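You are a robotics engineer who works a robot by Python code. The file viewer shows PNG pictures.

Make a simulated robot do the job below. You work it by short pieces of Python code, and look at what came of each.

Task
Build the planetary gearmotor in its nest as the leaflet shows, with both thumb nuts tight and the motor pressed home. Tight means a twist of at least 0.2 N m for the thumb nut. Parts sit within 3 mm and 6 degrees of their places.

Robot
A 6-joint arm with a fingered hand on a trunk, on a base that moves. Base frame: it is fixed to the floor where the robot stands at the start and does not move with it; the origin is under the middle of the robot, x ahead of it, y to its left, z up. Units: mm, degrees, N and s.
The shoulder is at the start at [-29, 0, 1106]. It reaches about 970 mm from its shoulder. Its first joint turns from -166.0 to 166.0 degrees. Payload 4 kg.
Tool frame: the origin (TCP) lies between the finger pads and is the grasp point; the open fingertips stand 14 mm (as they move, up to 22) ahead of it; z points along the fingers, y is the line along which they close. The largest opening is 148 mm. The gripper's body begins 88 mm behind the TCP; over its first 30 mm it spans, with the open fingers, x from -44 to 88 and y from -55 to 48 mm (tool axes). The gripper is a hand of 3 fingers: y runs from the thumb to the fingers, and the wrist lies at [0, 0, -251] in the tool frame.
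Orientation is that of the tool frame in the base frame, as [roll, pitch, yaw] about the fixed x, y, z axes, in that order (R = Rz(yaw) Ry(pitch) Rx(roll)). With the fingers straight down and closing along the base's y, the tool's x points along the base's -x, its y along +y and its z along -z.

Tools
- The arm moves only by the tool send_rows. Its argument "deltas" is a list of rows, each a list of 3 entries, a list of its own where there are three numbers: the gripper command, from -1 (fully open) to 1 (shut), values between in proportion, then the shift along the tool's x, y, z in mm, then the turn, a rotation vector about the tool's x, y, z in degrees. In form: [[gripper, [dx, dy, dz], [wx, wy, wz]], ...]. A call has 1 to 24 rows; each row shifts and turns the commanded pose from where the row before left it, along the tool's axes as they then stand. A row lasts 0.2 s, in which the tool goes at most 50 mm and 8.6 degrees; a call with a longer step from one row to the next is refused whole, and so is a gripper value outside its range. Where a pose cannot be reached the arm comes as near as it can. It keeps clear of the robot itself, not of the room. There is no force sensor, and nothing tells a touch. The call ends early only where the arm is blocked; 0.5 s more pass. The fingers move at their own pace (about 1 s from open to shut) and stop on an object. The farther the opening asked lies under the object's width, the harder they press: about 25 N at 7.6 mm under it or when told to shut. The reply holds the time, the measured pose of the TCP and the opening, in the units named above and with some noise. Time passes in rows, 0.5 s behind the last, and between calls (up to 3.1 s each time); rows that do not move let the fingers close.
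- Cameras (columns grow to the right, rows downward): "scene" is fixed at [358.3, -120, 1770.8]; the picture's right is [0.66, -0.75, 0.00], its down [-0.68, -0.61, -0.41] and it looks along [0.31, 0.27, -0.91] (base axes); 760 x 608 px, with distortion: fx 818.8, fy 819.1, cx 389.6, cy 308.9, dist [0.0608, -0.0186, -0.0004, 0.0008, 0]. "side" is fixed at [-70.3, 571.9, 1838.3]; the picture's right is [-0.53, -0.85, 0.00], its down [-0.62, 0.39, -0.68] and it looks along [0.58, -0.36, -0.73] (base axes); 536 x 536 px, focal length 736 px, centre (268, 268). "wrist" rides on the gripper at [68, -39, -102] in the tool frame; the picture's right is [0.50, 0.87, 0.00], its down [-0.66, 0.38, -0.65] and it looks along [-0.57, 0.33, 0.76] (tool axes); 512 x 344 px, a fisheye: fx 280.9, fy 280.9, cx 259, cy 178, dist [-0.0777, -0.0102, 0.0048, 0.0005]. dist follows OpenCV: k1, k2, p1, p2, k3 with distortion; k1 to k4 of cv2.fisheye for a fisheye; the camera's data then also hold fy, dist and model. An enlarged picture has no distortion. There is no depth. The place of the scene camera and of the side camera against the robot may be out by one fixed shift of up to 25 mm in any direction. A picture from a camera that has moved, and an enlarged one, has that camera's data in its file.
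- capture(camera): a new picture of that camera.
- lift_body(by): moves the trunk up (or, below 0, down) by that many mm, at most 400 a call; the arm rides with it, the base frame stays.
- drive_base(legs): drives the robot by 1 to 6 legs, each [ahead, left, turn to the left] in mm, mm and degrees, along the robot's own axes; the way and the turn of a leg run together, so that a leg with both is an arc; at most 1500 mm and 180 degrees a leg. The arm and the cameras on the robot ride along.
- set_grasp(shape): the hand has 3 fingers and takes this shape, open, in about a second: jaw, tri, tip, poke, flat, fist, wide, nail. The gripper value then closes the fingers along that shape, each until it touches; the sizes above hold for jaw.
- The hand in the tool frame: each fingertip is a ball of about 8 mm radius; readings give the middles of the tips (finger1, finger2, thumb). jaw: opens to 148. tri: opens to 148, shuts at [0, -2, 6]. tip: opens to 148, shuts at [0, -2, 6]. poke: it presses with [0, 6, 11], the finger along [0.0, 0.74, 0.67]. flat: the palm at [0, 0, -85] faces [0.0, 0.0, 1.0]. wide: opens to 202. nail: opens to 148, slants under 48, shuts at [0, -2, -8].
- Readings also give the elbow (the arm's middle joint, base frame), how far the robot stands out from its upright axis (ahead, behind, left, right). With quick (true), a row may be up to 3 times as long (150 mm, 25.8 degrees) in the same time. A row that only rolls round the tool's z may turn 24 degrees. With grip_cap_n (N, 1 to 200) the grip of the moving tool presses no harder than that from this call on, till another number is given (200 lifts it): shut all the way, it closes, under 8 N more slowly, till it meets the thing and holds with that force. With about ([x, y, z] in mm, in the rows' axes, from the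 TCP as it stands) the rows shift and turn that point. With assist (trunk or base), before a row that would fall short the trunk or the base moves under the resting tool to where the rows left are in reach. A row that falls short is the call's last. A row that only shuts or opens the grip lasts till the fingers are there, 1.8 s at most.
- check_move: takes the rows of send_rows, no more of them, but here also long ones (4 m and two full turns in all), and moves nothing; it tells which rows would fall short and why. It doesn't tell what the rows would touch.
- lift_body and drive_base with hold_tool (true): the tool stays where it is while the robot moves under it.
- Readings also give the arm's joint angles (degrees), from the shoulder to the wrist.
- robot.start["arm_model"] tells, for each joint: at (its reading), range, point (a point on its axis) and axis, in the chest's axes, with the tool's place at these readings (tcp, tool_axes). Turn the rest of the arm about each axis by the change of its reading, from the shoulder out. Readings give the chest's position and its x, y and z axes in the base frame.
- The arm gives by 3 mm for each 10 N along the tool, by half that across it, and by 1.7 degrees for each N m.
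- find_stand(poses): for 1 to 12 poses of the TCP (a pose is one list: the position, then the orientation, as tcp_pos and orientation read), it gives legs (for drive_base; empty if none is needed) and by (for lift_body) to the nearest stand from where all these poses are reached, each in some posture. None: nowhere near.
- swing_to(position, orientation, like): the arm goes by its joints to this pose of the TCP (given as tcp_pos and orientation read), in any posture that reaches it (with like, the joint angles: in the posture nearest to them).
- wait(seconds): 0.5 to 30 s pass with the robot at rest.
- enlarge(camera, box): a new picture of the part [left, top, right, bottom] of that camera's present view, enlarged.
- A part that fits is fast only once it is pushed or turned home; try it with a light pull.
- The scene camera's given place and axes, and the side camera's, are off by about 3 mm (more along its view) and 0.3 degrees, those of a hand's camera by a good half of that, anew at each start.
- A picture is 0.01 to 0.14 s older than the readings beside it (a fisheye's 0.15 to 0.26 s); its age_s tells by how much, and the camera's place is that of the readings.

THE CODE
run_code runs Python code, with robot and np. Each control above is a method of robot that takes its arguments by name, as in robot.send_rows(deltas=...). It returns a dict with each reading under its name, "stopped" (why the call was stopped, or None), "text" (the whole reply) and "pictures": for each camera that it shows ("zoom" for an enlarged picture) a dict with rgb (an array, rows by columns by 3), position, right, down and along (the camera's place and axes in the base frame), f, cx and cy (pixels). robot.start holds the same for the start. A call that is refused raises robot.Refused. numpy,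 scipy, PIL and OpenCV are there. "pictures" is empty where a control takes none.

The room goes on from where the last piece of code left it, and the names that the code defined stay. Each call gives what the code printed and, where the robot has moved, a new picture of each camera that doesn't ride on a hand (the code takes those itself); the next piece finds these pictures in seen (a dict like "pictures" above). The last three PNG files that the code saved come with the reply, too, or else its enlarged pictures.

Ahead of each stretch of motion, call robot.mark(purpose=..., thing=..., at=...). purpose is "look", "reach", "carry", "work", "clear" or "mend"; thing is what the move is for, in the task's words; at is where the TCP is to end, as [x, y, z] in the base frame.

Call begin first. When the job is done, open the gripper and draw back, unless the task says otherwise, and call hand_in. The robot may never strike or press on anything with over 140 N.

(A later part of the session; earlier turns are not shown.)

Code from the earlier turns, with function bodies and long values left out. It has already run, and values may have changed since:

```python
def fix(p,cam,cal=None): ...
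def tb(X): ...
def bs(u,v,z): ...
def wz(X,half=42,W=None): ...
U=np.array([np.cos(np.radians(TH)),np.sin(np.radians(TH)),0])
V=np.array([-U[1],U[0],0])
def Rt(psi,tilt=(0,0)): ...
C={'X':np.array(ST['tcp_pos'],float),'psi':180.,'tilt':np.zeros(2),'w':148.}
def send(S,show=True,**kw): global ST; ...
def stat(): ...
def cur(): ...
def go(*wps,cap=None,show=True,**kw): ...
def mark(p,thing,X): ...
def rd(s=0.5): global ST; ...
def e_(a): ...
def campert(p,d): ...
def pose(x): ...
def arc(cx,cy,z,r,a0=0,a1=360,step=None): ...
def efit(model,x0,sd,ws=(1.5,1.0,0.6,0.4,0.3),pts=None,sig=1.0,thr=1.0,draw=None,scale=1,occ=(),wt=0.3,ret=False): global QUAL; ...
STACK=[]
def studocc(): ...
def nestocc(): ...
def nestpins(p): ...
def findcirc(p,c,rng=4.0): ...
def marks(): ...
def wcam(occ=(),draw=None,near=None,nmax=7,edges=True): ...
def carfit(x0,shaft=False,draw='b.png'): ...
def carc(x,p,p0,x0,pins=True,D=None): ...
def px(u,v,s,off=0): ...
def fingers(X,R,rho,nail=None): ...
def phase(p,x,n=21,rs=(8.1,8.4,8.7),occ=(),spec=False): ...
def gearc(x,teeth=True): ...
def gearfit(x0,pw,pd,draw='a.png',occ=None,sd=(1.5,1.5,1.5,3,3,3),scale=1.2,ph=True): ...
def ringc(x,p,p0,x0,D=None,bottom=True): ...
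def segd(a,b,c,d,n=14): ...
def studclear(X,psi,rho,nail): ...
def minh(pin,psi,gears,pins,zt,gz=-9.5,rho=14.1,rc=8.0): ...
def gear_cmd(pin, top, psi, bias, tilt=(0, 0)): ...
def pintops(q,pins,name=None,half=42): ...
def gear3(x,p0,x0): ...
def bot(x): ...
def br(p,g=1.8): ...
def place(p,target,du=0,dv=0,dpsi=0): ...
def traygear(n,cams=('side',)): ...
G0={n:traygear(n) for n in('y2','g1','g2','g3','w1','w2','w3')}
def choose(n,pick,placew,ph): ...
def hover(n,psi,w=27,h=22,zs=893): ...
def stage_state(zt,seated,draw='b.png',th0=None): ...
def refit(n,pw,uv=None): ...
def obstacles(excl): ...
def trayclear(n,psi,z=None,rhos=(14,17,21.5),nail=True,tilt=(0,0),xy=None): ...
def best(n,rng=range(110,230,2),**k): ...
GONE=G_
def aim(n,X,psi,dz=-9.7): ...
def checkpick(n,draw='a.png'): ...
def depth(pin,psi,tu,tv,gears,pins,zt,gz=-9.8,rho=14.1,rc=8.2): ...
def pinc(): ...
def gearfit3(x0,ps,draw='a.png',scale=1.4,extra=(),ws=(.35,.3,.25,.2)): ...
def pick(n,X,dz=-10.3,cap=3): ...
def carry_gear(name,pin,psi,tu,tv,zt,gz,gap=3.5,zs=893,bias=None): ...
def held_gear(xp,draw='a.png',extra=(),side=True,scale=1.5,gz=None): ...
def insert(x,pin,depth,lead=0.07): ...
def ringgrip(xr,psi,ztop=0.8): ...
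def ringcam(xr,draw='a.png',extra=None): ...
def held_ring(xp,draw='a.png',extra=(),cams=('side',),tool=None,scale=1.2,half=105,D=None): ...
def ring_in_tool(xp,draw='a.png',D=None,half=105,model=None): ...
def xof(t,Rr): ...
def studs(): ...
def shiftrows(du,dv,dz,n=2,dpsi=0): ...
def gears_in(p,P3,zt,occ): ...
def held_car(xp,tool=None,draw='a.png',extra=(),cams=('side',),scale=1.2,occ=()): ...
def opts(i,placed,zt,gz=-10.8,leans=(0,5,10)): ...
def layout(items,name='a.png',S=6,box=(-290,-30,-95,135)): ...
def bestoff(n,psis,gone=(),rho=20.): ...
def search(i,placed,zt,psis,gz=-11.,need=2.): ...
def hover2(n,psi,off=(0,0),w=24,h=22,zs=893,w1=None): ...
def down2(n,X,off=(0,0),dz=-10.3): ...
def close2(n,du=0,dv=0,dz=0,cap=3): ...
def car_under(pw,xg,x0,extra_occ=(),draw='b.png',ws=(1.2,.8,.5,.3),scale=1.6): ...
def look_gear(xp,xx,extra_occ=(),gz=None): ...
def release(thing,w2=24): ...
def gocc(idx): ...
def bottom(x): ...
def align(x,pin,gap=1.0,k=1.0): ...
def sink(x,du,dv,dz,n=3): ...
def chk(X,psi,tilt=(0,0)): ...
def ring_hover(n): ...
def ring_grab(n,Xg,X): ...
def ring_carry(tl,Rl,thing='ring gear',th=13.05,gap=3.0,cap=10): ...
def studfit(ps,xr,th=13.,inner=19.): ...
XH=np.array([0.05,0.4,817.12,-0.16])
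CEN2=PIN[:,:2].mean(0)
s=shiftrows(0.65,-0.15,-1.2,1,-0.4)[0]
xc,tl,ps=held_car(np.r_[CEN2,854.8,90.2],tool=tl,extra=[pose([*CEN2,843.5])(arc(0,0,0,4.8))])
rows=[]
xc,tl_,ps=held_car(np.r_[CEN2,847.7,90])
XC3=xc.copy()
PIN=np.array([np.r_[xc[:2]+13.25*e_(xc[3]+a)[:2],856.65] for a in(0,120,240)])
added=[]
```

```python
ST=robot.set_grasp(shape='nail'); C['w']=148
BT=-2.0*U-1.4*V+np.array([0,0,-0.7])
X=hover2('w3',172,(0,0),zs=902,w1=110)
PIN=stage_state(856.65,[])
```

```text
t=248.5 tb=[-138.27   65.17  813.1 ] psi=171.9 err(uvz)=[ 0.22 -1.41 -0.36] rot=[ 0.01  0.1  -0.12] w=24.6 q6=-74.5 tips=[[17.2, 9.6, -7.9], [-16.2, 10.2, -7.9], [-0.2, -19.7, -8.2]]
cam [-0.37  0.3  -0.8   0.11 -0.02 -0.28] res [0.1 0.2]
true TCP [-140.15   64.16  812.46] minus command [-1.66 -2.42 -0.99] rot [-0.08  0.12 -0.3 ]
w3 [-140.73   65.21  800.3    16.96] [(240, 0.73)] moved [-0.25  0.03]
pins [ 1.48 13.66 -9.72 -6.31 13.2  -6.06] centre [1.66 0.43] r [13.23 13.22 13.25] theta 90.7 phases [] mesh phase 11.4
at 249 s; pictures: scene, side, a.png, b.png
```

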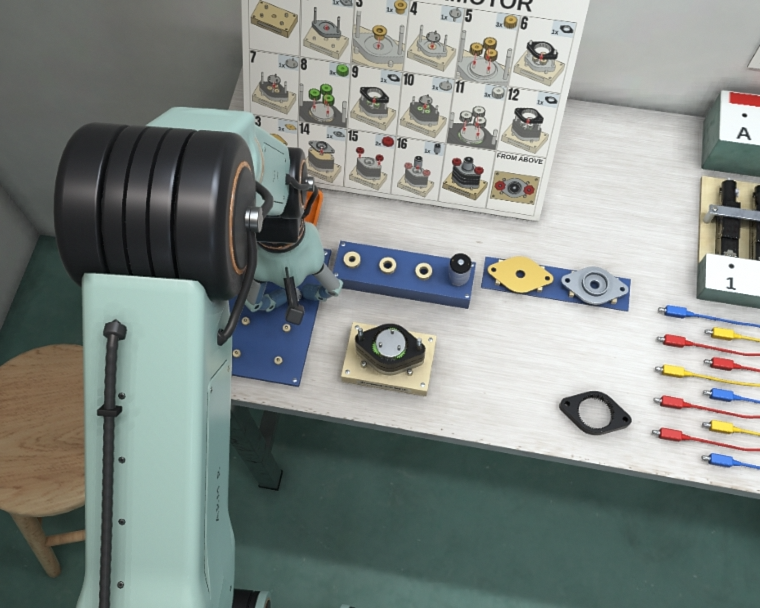

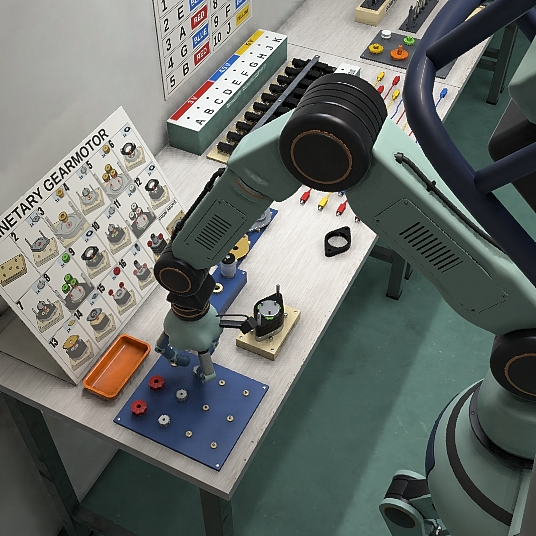

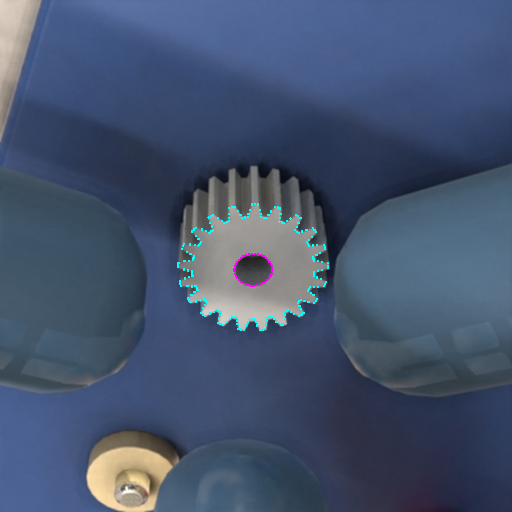

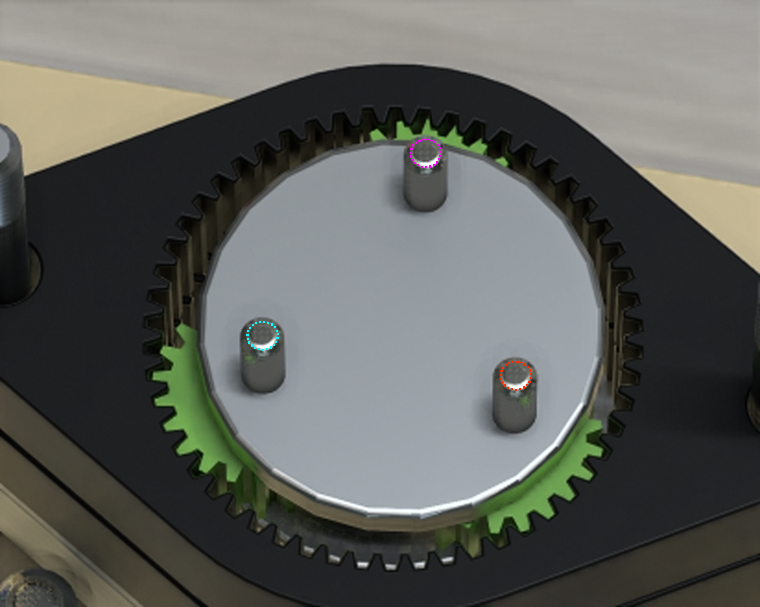

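```python
XC3=np.r_[PIN[:,:2].mean(0),847.65,90.7]
TC=np.array([-1.6,-0.9])
def aim(n,X,psi,dz=-9.7): return C['X']+(bs(*G0[n][:3])-Rt(psi)@np.r_[TC,dz]-X)
def down2(n,X,off=(0,0),dz=-10.3):
    Xt=aim(n,X,C['psi'],dz)+off[0]*U+off[1]*V
    go({'X':Xt+[0,0,13],'v':7,'r':2},{'X':Xt+[0,0,3],'v':7,'r':1},{'X':Xt,'v':3},show=False); stat()
    X=checkpick(n); o=tb(X+Rt(C['psi'])@np.r_[TC,0])[:2]-G0[n][:2]; gz=X[2]-G0[n][2]; print('gz',gz,'offset',o); return o,gz
o,gz=down2('w3',X,(0,-0.4),dz=-10.8)
```

```text
t=250.0 tb=[-140.28   64.75  790.  ] psi=171.9 err(uvz)=[-0.09 -1.02 -0.49] rot=[ 0.01  0.1  -0.12] w=24.8 q6=-74.3 tips=[[18.1, 10.4, -8.4], [-16.2, 10.2, -7.9], [-0.2, -19.7, -8.2]]
cam [ 0.25  2.24 -0.55  0.29 -0.1  -0.11] res [0.2 0.7 1.6]
true TCP [-141.12   64.2   790.55] minus command [-0.92 -1.57  0.05] rot [ 0.08  0.21 -0.25]
w3 [-140.43   65.15  800.36   16.94] [(251, 0.75)] moved [ 0.31 -0.06]
gz -9.808156751910701 offset [0.43 0.51]
at 250 s; pictures: scene, side, a.png
```

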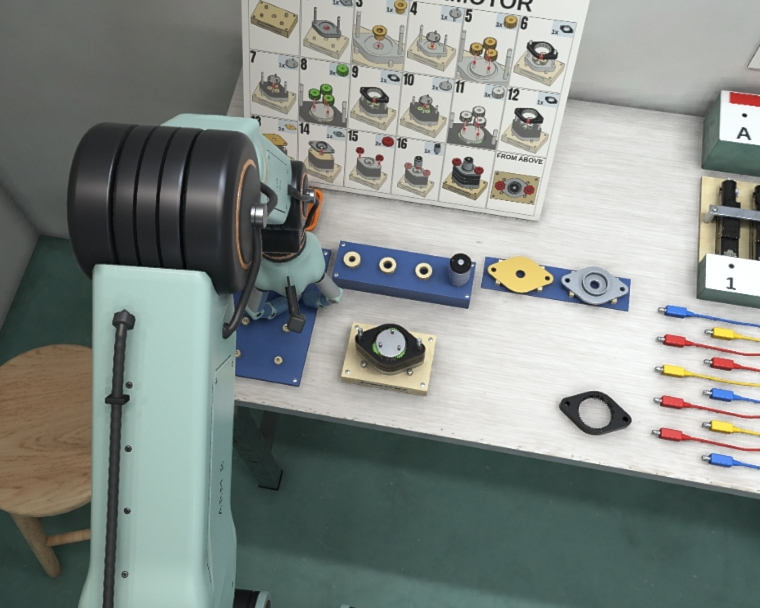

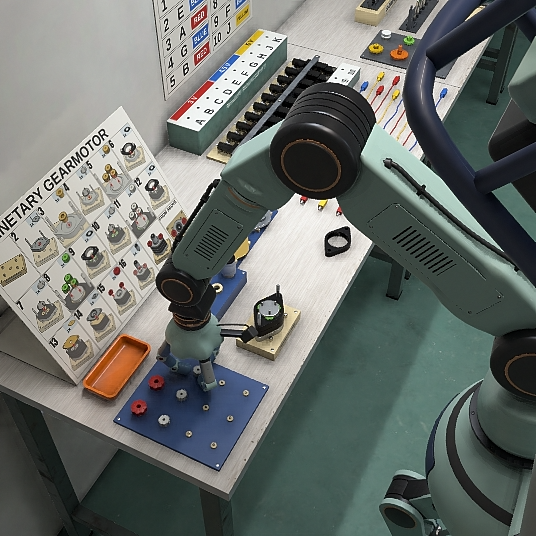

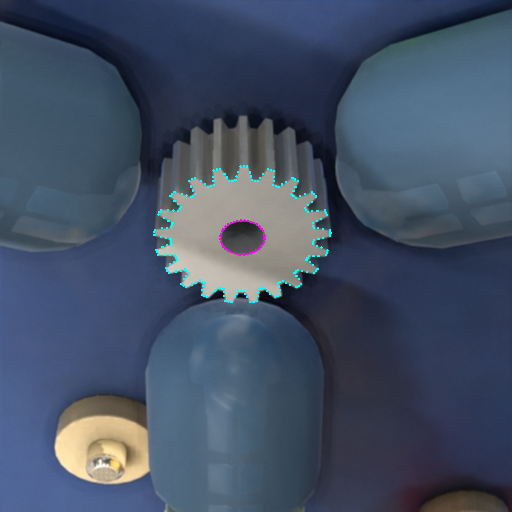

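```python
x=close2('w3',-0.3,-0.3,-0.7,cap=3.5)
```

```text
t=251.7 tb=[-139.83   64.71  791.5 ] psi=171.9 err(uvz)=[ 0.66 -0.76  1.71] rot=[ 0.01  0.1  -0.12] w=13.9 q6=-74.3 tips=[[13.1, 7.5, -8.3], [-12.6, 6.2, -8.5], [-0.1, -14.4, -8.5]]
cam [ 0.23  0.61 -2.18  0.16 -0.1  -0.15] res [0.2 0.6 0.8]
true TCP [-140.65   63.63  789.16] minus command [-0.16 -1.84 -0.64] rot [ 0.06  0.13 -0.28]
gear [-140.1    64.88  800.49    0.69    0.53    0.02] [(371, 0.8)] bottom [-140.1    64.97  791.39]
in tool [ -1.33  -0.34 -11.34]
at 252 s; pictures: scene, side, b.png
```

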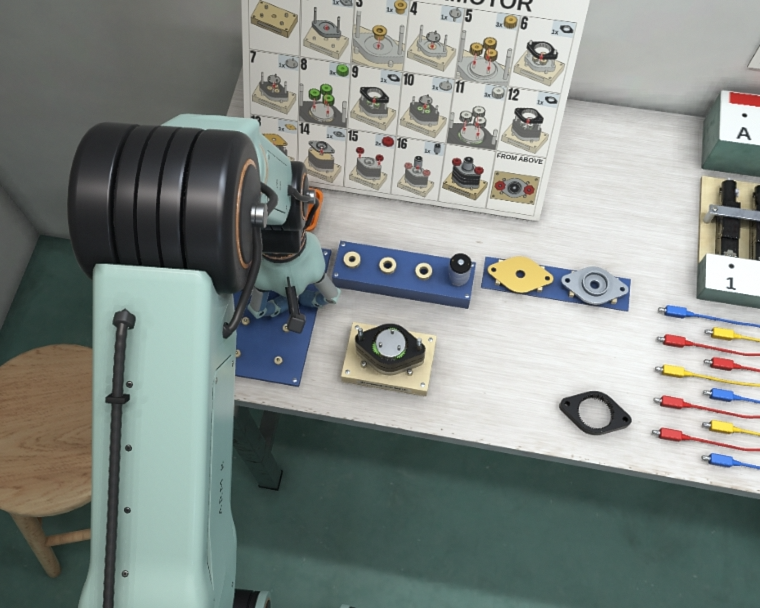

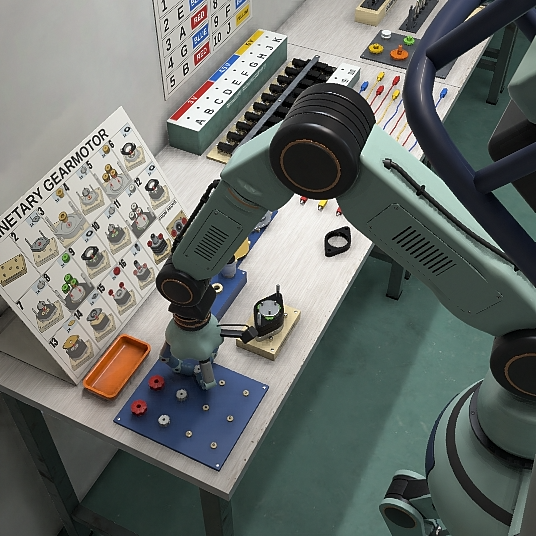

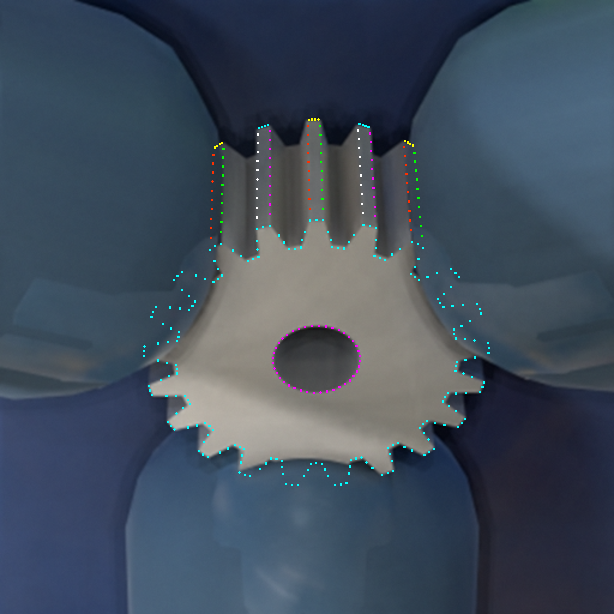

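```python
def carry_gear2(name,pin,psi,tu,tv,zt,gz,gap=2.8,zs=893,bias=None,tc=TC):
    t=(tu*U+tv*V)[:2]; R=Rt(psi,t)
    tg=bs(pin[0],pin[1],zt+gap)-R@np.array([tc[0],tc[1],gz+9.1])-bias
    mark('carry',name,tg-[0,0,6])
    go({'dz':5,'v':3,'r':1},{'dz':8,'v':10,'r':3},{'z':zs,'v':30,'r':45},{'X':np.r_[tg[:2]-R[:2,2]*12,zs],'psi':psi,'tilt':t,'v':35,'r':10},{'X':tg,'v':14},show=False); rd(0.6)
    top=tb(bs(pin[0],pin[1],zt+gap)-R[:,2]*9.1)
    return held_gear(np.r_[top,0,tu,tv],extra=pinc(),gz=gz)
x,ps=carry_gear2('white planet gear',PIN[1],150,0,0,856.65,-11.3,bias=-1.8*U-2.0*V+[0,0,-1.1],tc=(-1.8,-0.6)); print(PIN[1])
W,dW,qb=wcam(occ=[('disc',bs(*x[:3]),9.5)]); pw2=campert(fix(wz(bs(*x[:3])-[0,0,10],60,W),'wrist'),dW); xx,P3=car_under(pw2,x,XC3)
```

```text
t=255.3 tb=[ -7.34  -5.31 858.2 ] psi=150.0 err(uvz)=[ 2.    0.26 -0.15] rot=[-0.31  0.06 -0.02] w=13.4 q6=-73.5 tips=[[12.3, 7.0, -8.5], [-12.7, 6.3, -7.9], [-0.1, -14.4, -8.5]]
cam [ 0.99  1.14 -2.17  0.12  0.1  -0.06] res [3.  0.4 0.6 0.6 0.4 2.  0.6]
true TCP [ -8.88  -5.83 856.33] minus command [ 0.46 -0.26 -2.02] rot [-0.37  0.18 -0.13]
gear [ -7.42  -4.74 868.67  12.4   -0.95   0.67] [(371, 0.74)] bottom [ -7.53  -4.89 859.58]
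in tool [ -1.58  -0.72 -12.35]
[ -9.72  -6.31 856.65]
cam [ 1.01  1.17 -2.25  0.13  0.1  -0.05] res [3.2 0.8 0.8 0.6 0.5 1.9 0.6]
carrier [  1.48   0.02 847.65  90.18] [(67, 0.79)] pins [ 1.44 13.27 -9.98 -6.64 12.97 -6.57]
at 255 s; pictures: scene, side, a.png, b.png
```

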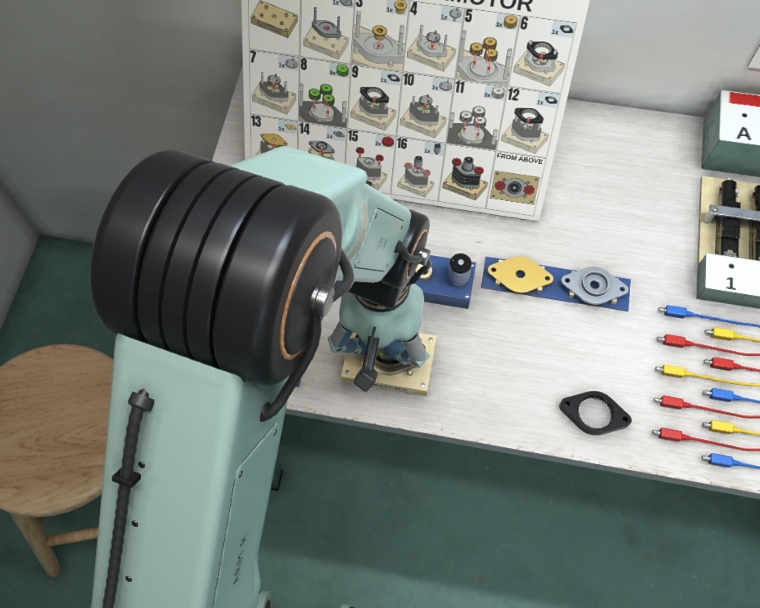

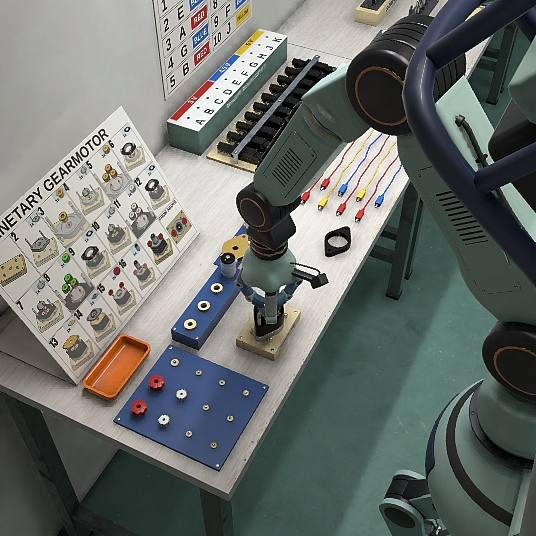

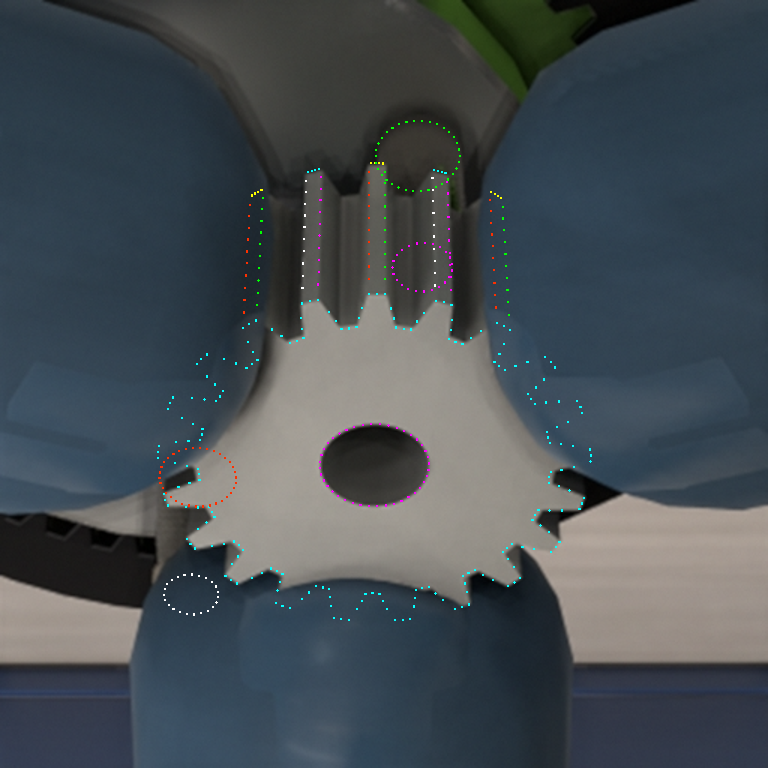

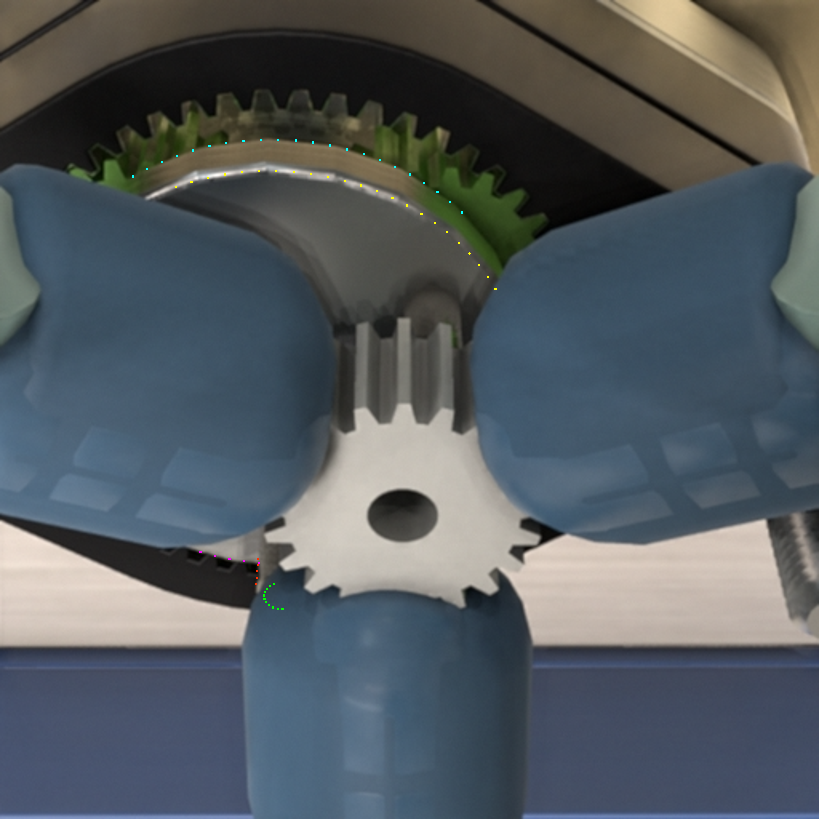

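```python
pin=np.r_[-9.9,-6.55,856.65]
x=align(x,pin,1.3,0.55)
```

```text
t=256.5 tb=[-11.12  -5.95 856.7 ] psi=150.0 err(uvz)=[-0.47  0.54 -0.02] rot=[-0.22  0.01 -0.02] w=13.5 q6=-73.1 tips=[[12.3, 7.0, -8.5], [-13.8, 7.0, -8.6], [-0.1, -14.4, -8.5]]
cam [ 1.39  0.01 -1.33  0.18  0.04 -0.1 ] res [2.6 0.9 1.1 0.5 0.5 2.1 0.8]
true TCP [-11.8   -6.38 855.31] minus command [-1.15  0.11 -1.41] rot [-0.35  0.19 -0.11]
gear [-10.43  -5.38 867.74  13.34   0.15   0.64] [(371, 0.75)] bottom [-10.53  -5.36 858.64]
in tool [ -1.47  -0.69 -12.44]
off pin [-0.62  1.2   1.99]
at 257 s; pictures: scene, side, a.png
```

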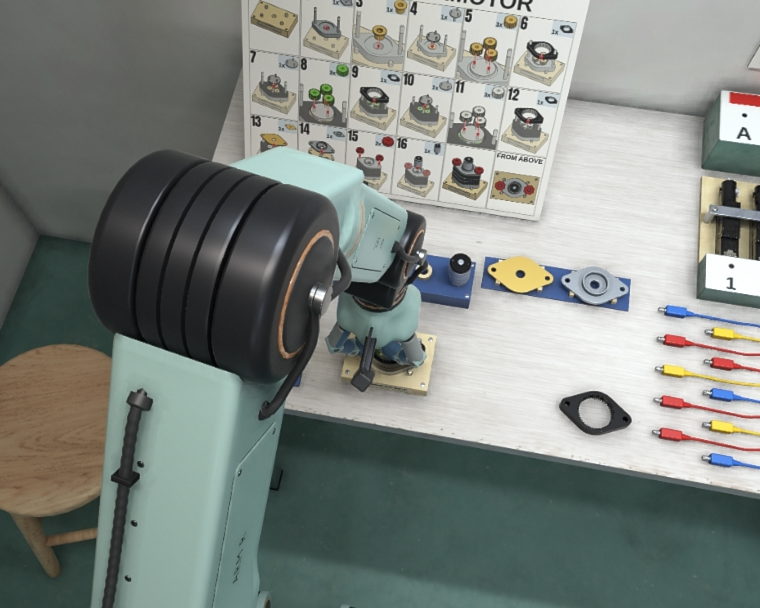

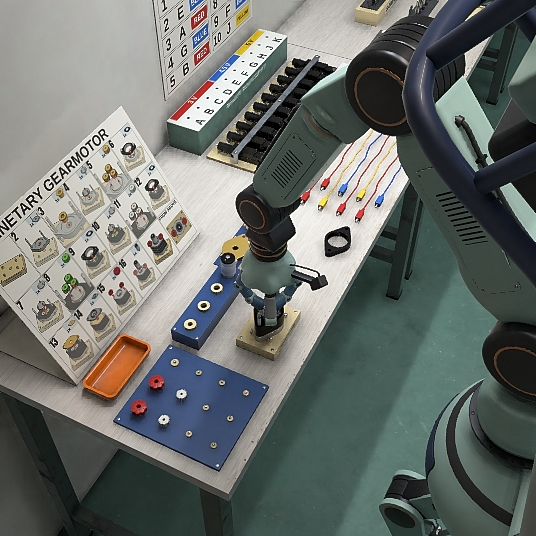

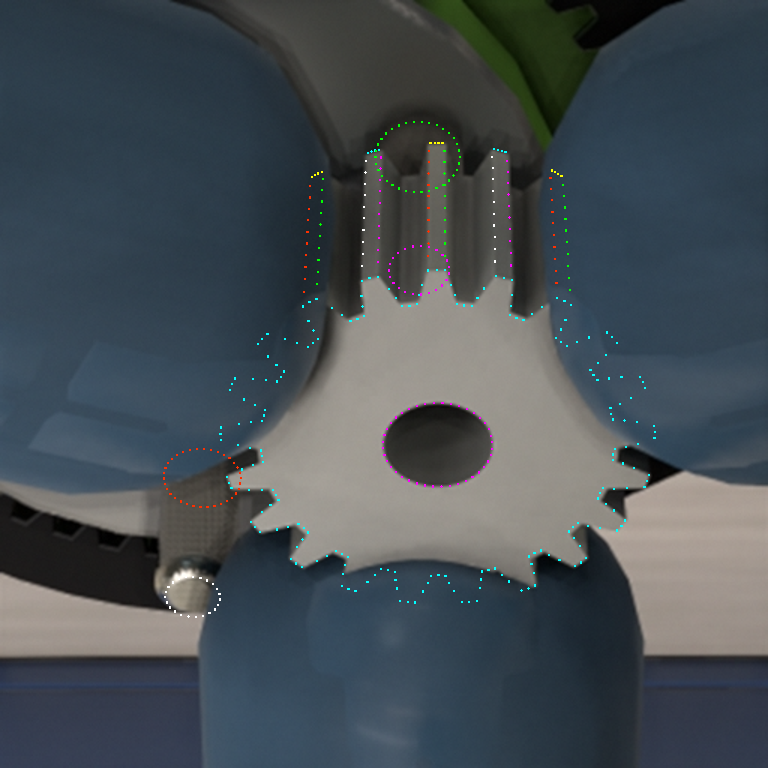

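```python
x=align(x,pin,0.8,0.85)
```

```text
t=257.8 tb=[-11.04  -8.33 853.9 ] psi=150.0 err(uvz)=[-0.92 -0.83 -1.63] rot=[-0.22  0.01 -0.02] w=13.5 q6=-73.3 tips=[[12.3, 7.0, -8.5], [-13.8, 7.0, -8.6], [-0.1, -14.4, -8.5]]
cam [ 1.04  0.48 -1.57  0.14  0.11 -0.16] res [2.9 0.9 0.8 0.6 0.4 1.9 0.9]
true TCP [-11.45  -8.34 853.15] minus command [-1.32 -0.84 -2.39] rot [-0.37  0.21 -0.12]
gear [-10.08  -7.42 865.7   13.37   0.42   0.77] [(371, 0.74)] bottom [-10.2   -7.35 856.6 ]
in tool [ -1.39  -0.72 -12.56]
off pin [-0.29 -0.81 -0.05]
at 258 s; pictures: scene, side, a.png
```

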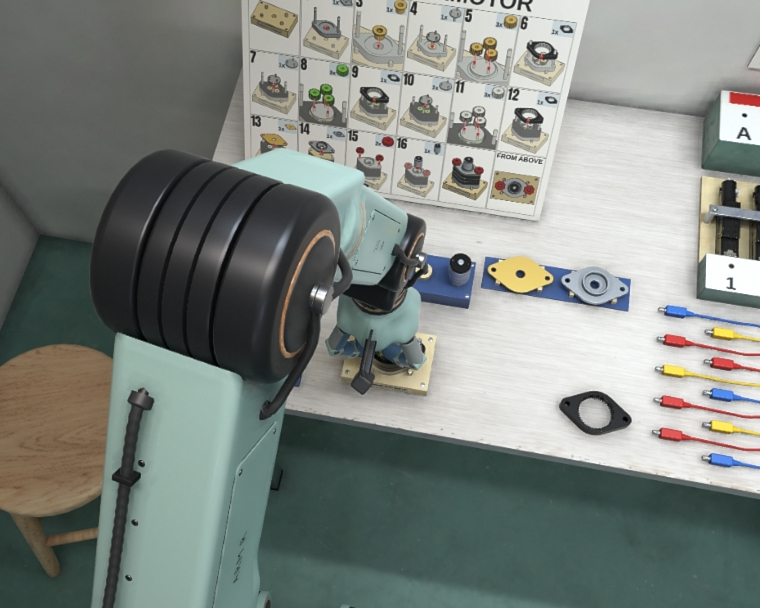

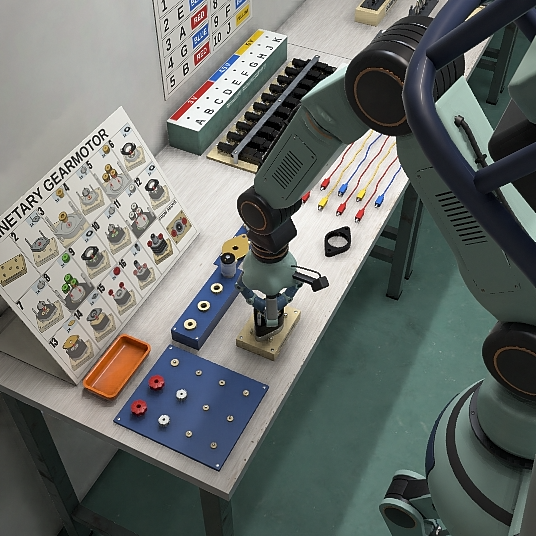

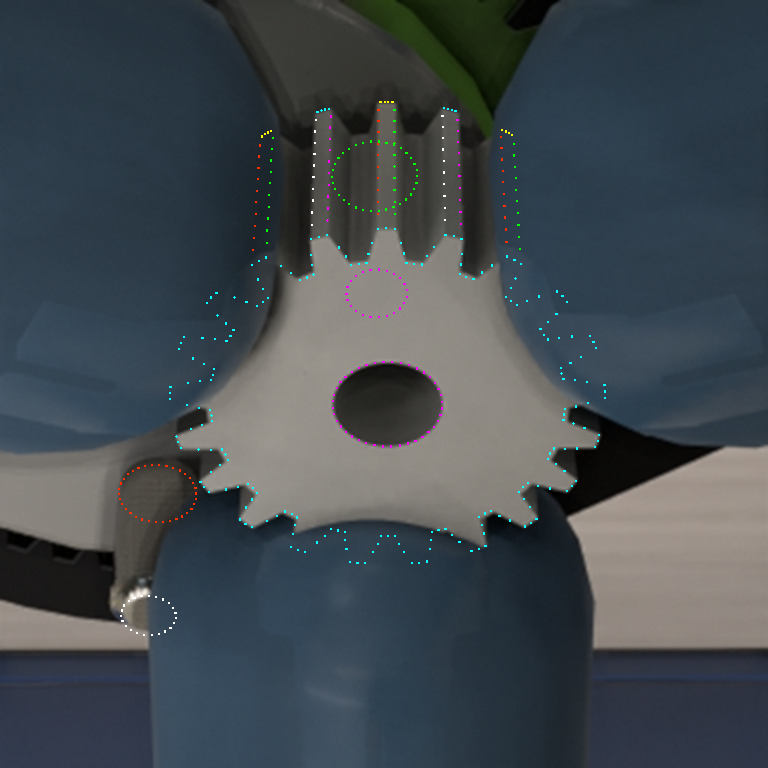

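```python
x=sink(x,0.2,0.5,3.2)
```

```text
t=259.4 tb=[-11.38  -7.54 852.  ] psi=150.0 err(uvz)=[-1.46 -0.54 -0.33] rot=[-0.22  0.01 -0.02] w=13.6 q6=-73.3 tips=[[12.3, 7.0, -8.5], [-13.8, 7.0, -8.6], [-0.1, -14.4, -8.5]]
cam [ 0.78  1.03 -2.31  0.08  0.17 -0.09] res [2.9 0.8 1.  0.4 0.6 2.  0.6]
true TCP [-11.41  -8.32 849.72] minus command [-1.48 -1.32 -2.61] rot [-0.36  0.21 -0.11]
gear [-10.05  -7.48 862.37  13.49   0.96   0.92] [(371, 0.77)] bottom [-10.2   -7.32 853.27]
in tool [ -1.32  -0.74 -12.66]
at 259 s; pictures: scene, side, a.png
```

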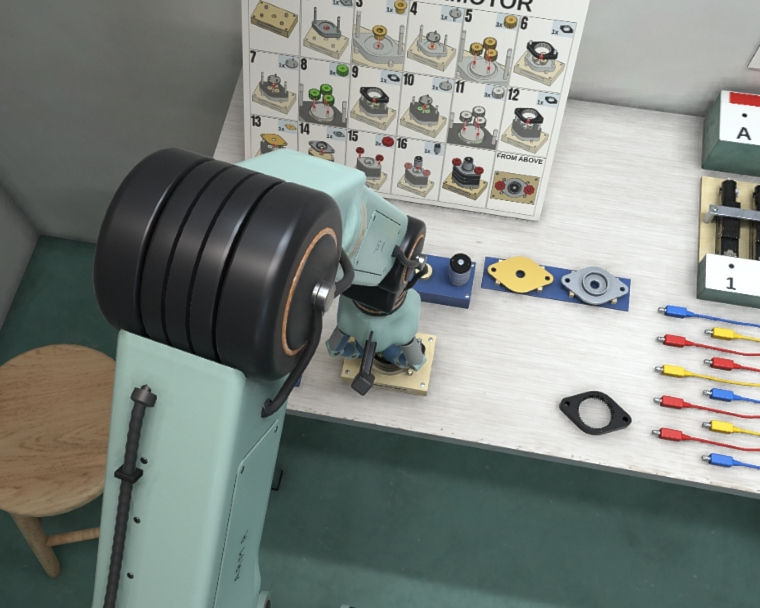

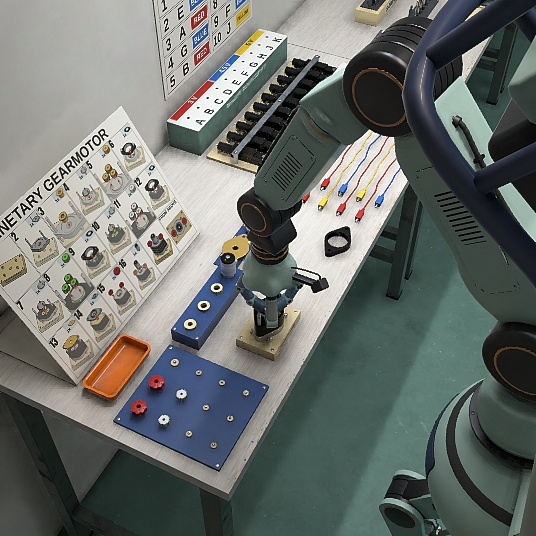

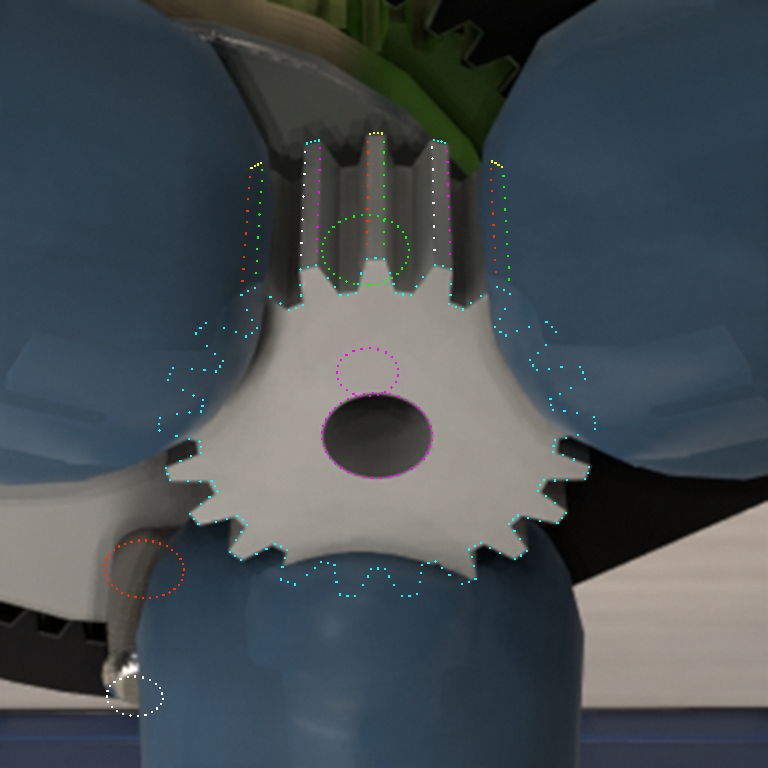

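```python
send(shiftrows(-1.5,1.0,-0.3,2),show=False)
release('white planet gear')
X=hover2('w2',190,(0,0))
PIN=PIN+[-1.6,0,0]; PIN=stage_state(856.65,[1])
```

```text
t=264.4 tb=[-194.25   64.84  813.5 ] psi=189.8 err(uvz)=[-0.64 -1.77  0.02] rot=[-0.16 -0.23 -0.22] w=23.7 q6=-84.1 tips=[[16.9, 9.8, -8.8], [-16.4, 9.6, -8.5], [0.4, -20.0, -8.9]]
cam [ 1.15  0.11 -1.53  0.36 -0.09 -0.05] res [1.  0.5 1.2 0.4]
true TCP [-195.89   64.2   813.08] minus command [-2.27 -2.41 -0.4 ] rot [-0.05  0.08 -0.25]
w2 [-195.48   65.23  800.33   17.11] [(246, 0.74)] moved [0.13 0.02]
pins [  0.37  12.89 -10.84  -6.94  12.17  -6.74] centre [ 0.57 -0.27] r [13.15 13.21 13.29] theta 90.7 phases [(1, np.float64(13.6), 0.76)] mesh phase 11.4
at 264 s; pictures: scene, side, a.png, b.png
```

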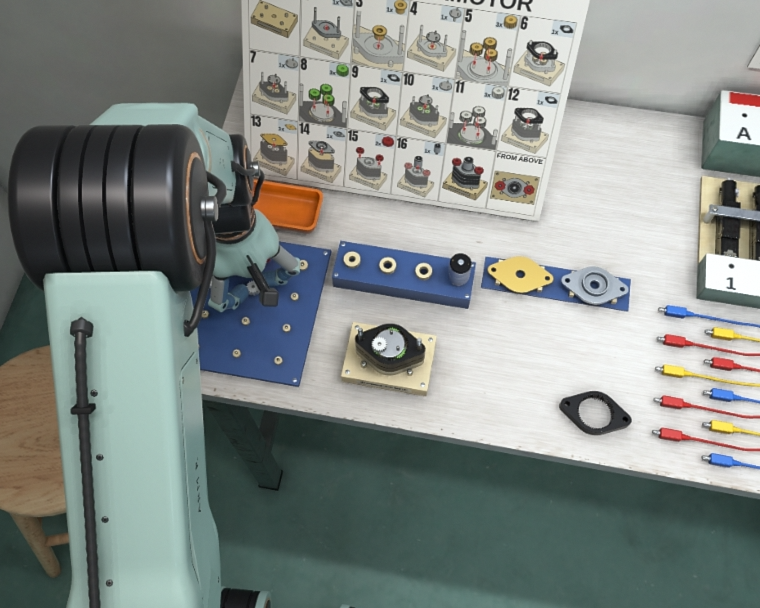

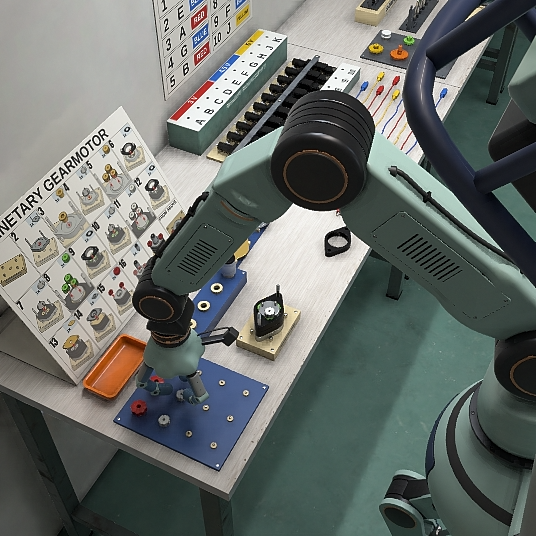

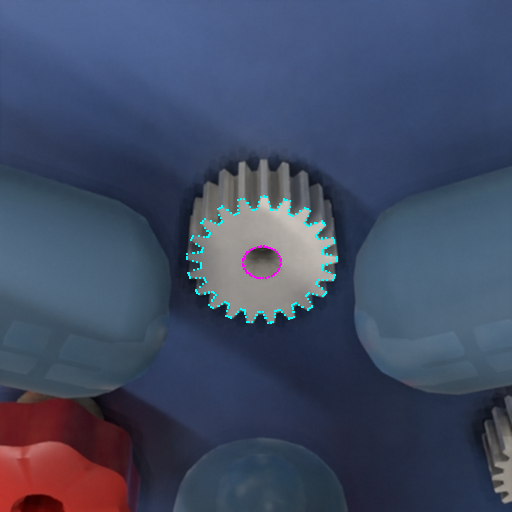

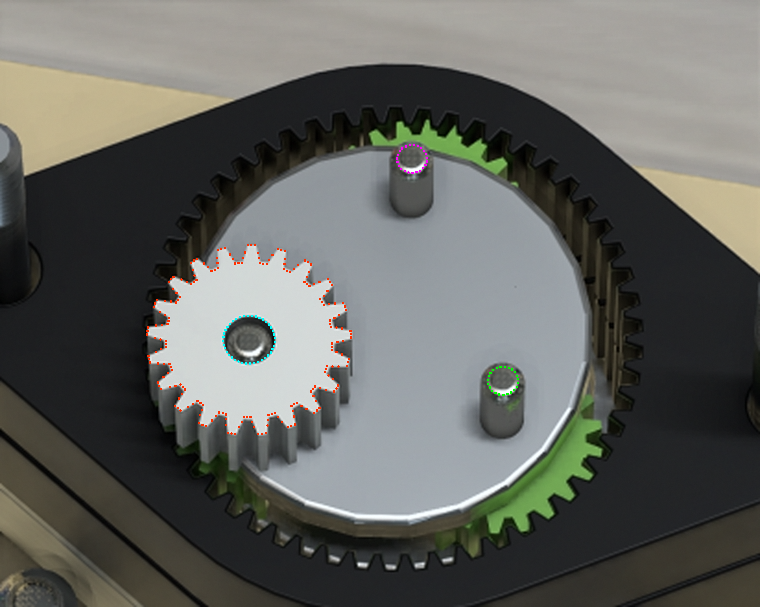

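```python
XC3=np.r_[PIN[:,:2].mean(0),847.65,90.7]
o,gz=down2('w2',X,(-0.2,-0.3),dz=-10.2)
print(search(2,[1],856.65,(158,161,164),gz=-11.3))
```

```text
t=265.9 tb=[-194.7    64.87  790.4 ] psi=189.8 err(uvz)=[-0.68 -0.74 -0.12] rot=[-0.16 -0.23 -0.22] w=23.7 q6=-83.9 tips=[[16.9, 9.8, -8.8], [-16.4, 9.6, -8.5], [0.4, -20.0, -8.9]]
cam [-1.26 -0.42 -1.98  0.48 -0.04  0.01] res [0.8 0.3 1.2 0.3]
true TCP [-196.24   64.11  789.51] minus command [-2.23 -1.49 -1.01] rot [ 0.02  0.1  -0.24]
w2 [-195.39   65.16  800.39   -0.02] [(251, 0.74)] moved [ 0.1  -0.07]
gz -10.87362593323678 offset [-0.25  0.69]
[(0.85, 158.0, -3.0, 9.0, 2.75, 1.5), (0.7, 158.0, 0.0, 9.0, 2.5, 1.8), (0.41, 158.0, -3.0, 6.0, 1.75, 1.5), (0.35, 158.0, 3.0, 9.0, 2.25, 2.0), (0.3, 158.0, 0.0, 6.0, 1.5, 1.9), (0.15, 158.0, 0.0, 3.0, 0.75, 2.0)]
at 266 s; pictures: scene, side, a.png
```

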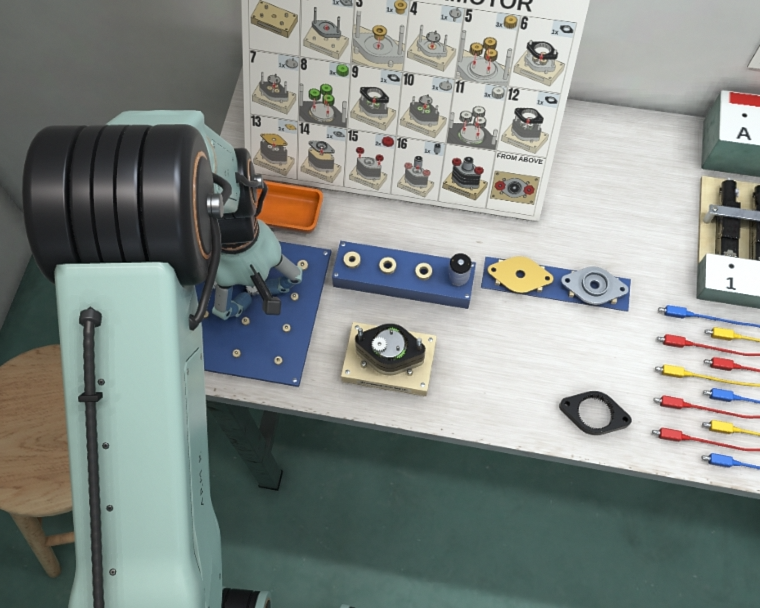

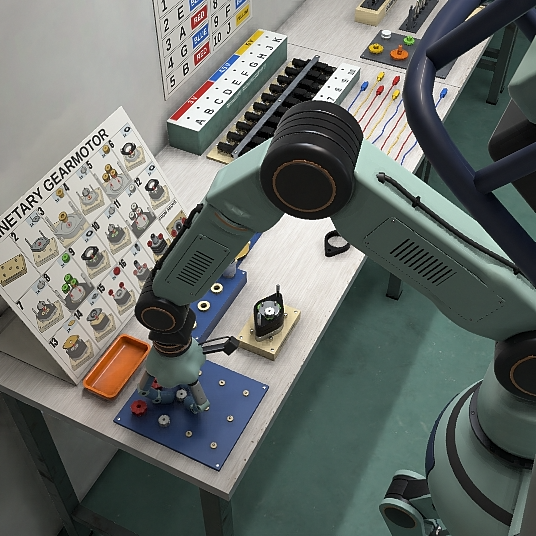

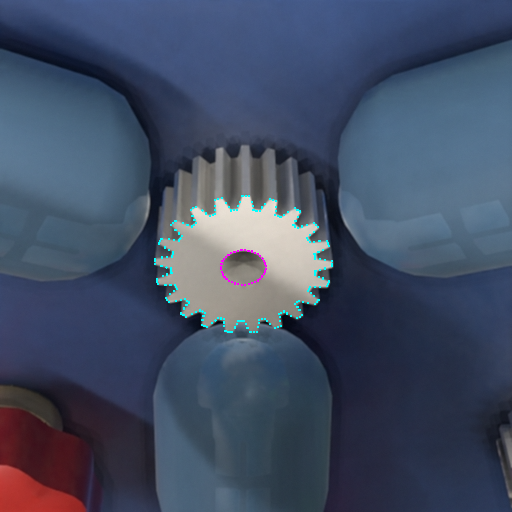

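```python
x=close2('w2',0.15,-0.4,0.7,cap=3.5)
```

```text
t=267.4 tb=[-194.75   64.79  790.4 ] psi=189.8 err(uvz)=[-0.88 -0.42 -0.82] rot=[-0.16 -0.23 -0.22] w=14.4 q6=-83.9 tips=[[12.5, 6.7, -8.1], [-12.8, 6.3, -8.3], [0.2, -14.0, -9.0]]
cam [-0.88 -0.91 -1.94  0.52 -0.05  0.01] res [0.9 0.3 1.4 0.3]
true TCP [-195.74   64.16  789.61] minus command [-1.87 -1.04 -1.62] rot [ 0.04  0.14 -0.25]
gear [-195.42   65.49  800.6    -0.01   -0.2    -0.16] [(395, 0.76), (296, 0.62)] bottom [-195.39   65.46  791.5 ]
in tool [ -1.27  -0.52 -10.99]
at 267 s; pictures: scene, side, b.png
```

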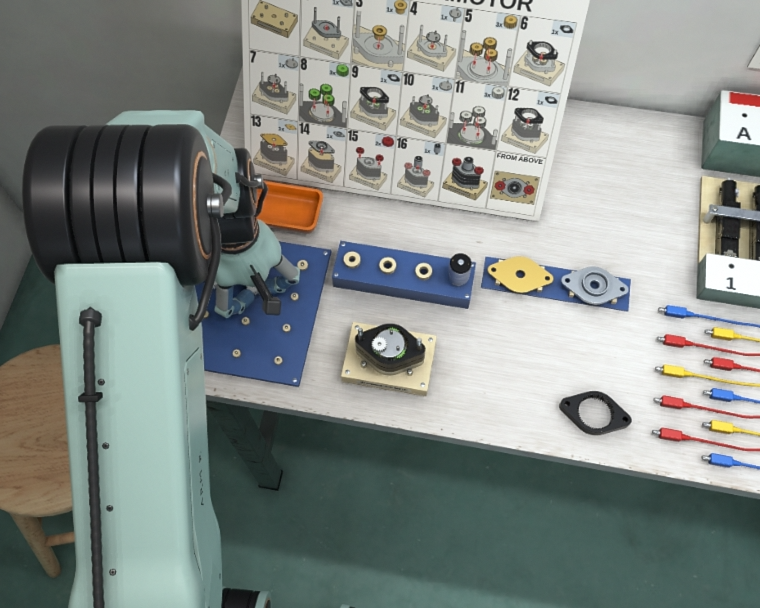

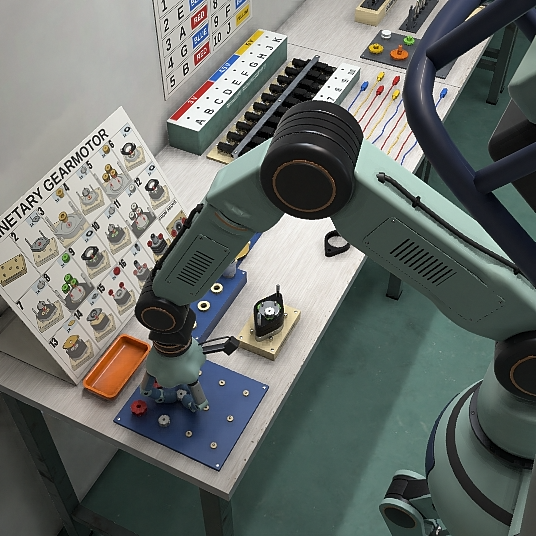

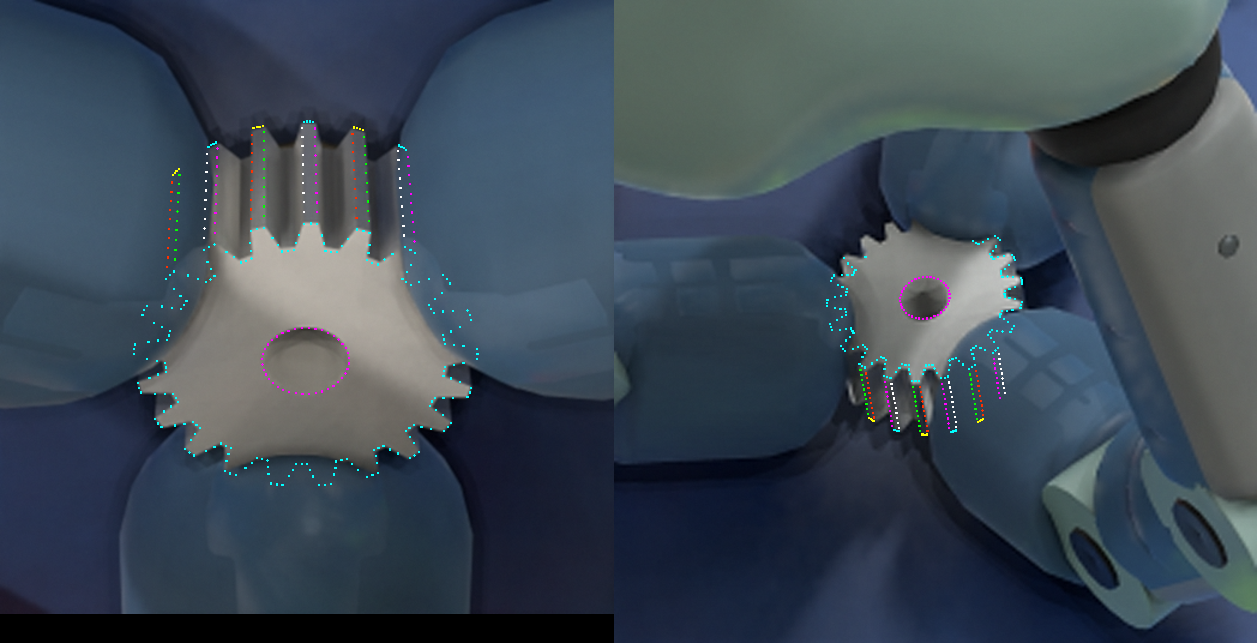

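```python
for psi,tu,tv in((161,6,6),(160,3,8),(161,3,8),(162,5,7),(159,0,9)): print(psi,tu,tv,depth(PIN[2],psi,tu,tv,[PIN[1]],[PIN[0]],856.65,-11.8))
x,ps=carry_gear2('white planet gear',PIN[2],160.5,3.5,8,856.65,-11.7,bias=-1.7*U-1.3*V+[0,0,-1.5],tc=(-1.6,-0.9)); print(PIN[2])
W,dW,qb=wcam(occ=[('disc',bs(*x[:3]),9.5)]); pw2=campert(fix(wz(bs(*x[:3])-[0,0,10],70,W),'wrist'),dW); xx,P3=car_under(pw2,x,XC3,gocc([1]))
```

```text
161 6 6 (np.float64(1.5), np.float64(1.4))
160 3 8 (np.float64(2.0), np.float64(1.4))
161 3 8 (np.float64(2.25), np.float64(1.1))
162 5 7 (np.float64(2.25), np.float64(0.9))
159 0 9 (np.float64(2.25), np.float64(1.5))
t=271.4 tb=[ 13.34  -6.51 859.1 ] psi=160.4 err(uvz)=[ 1.2  -0.01  0.6 ] rot=[-0.03 -0.   -0.18] w=14.3 q6=-110.9 tips=[[12.8, 7.3, -9.6], [-13.6, 7.2, -9.9], [0.0, -14.0, -8.6]]
cam [ 0.71  0.73 -0.51 -0.09  0.13 -0.16] res [ 0.1  4.4  0.7  0.5  0.3 19.9  0.2]
true TCP [ 11.48  -7.11 858.14] minus command [-0.65 -0.62 -0.36] rot [-0.07 -0.05 -0.2 ]
gear [ 14.52  -6.71 868.76   1.17   5.55  13.63] [(395, 0.59), (309, 0.55)] bottom [ 12.38  -5.84 859.96]
in tool [ -1.51  -1.1  -10.89]
[ 12.17  -6.74 856.65]
cam [ 0.72  0.73 -0.51 -0.09  0.13 -0.16] res [ 0.1  4.3  0.7  0.4  0.4 19.9  0.1]
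carrier [  0.41  -0.53 847.65  91.45] [(70, 0.84)] pins [  0.07  12.71 -10.89  -7.45  12.05  -6.86]
at 271 s; pictures: scene, side, a.png, b.png
```

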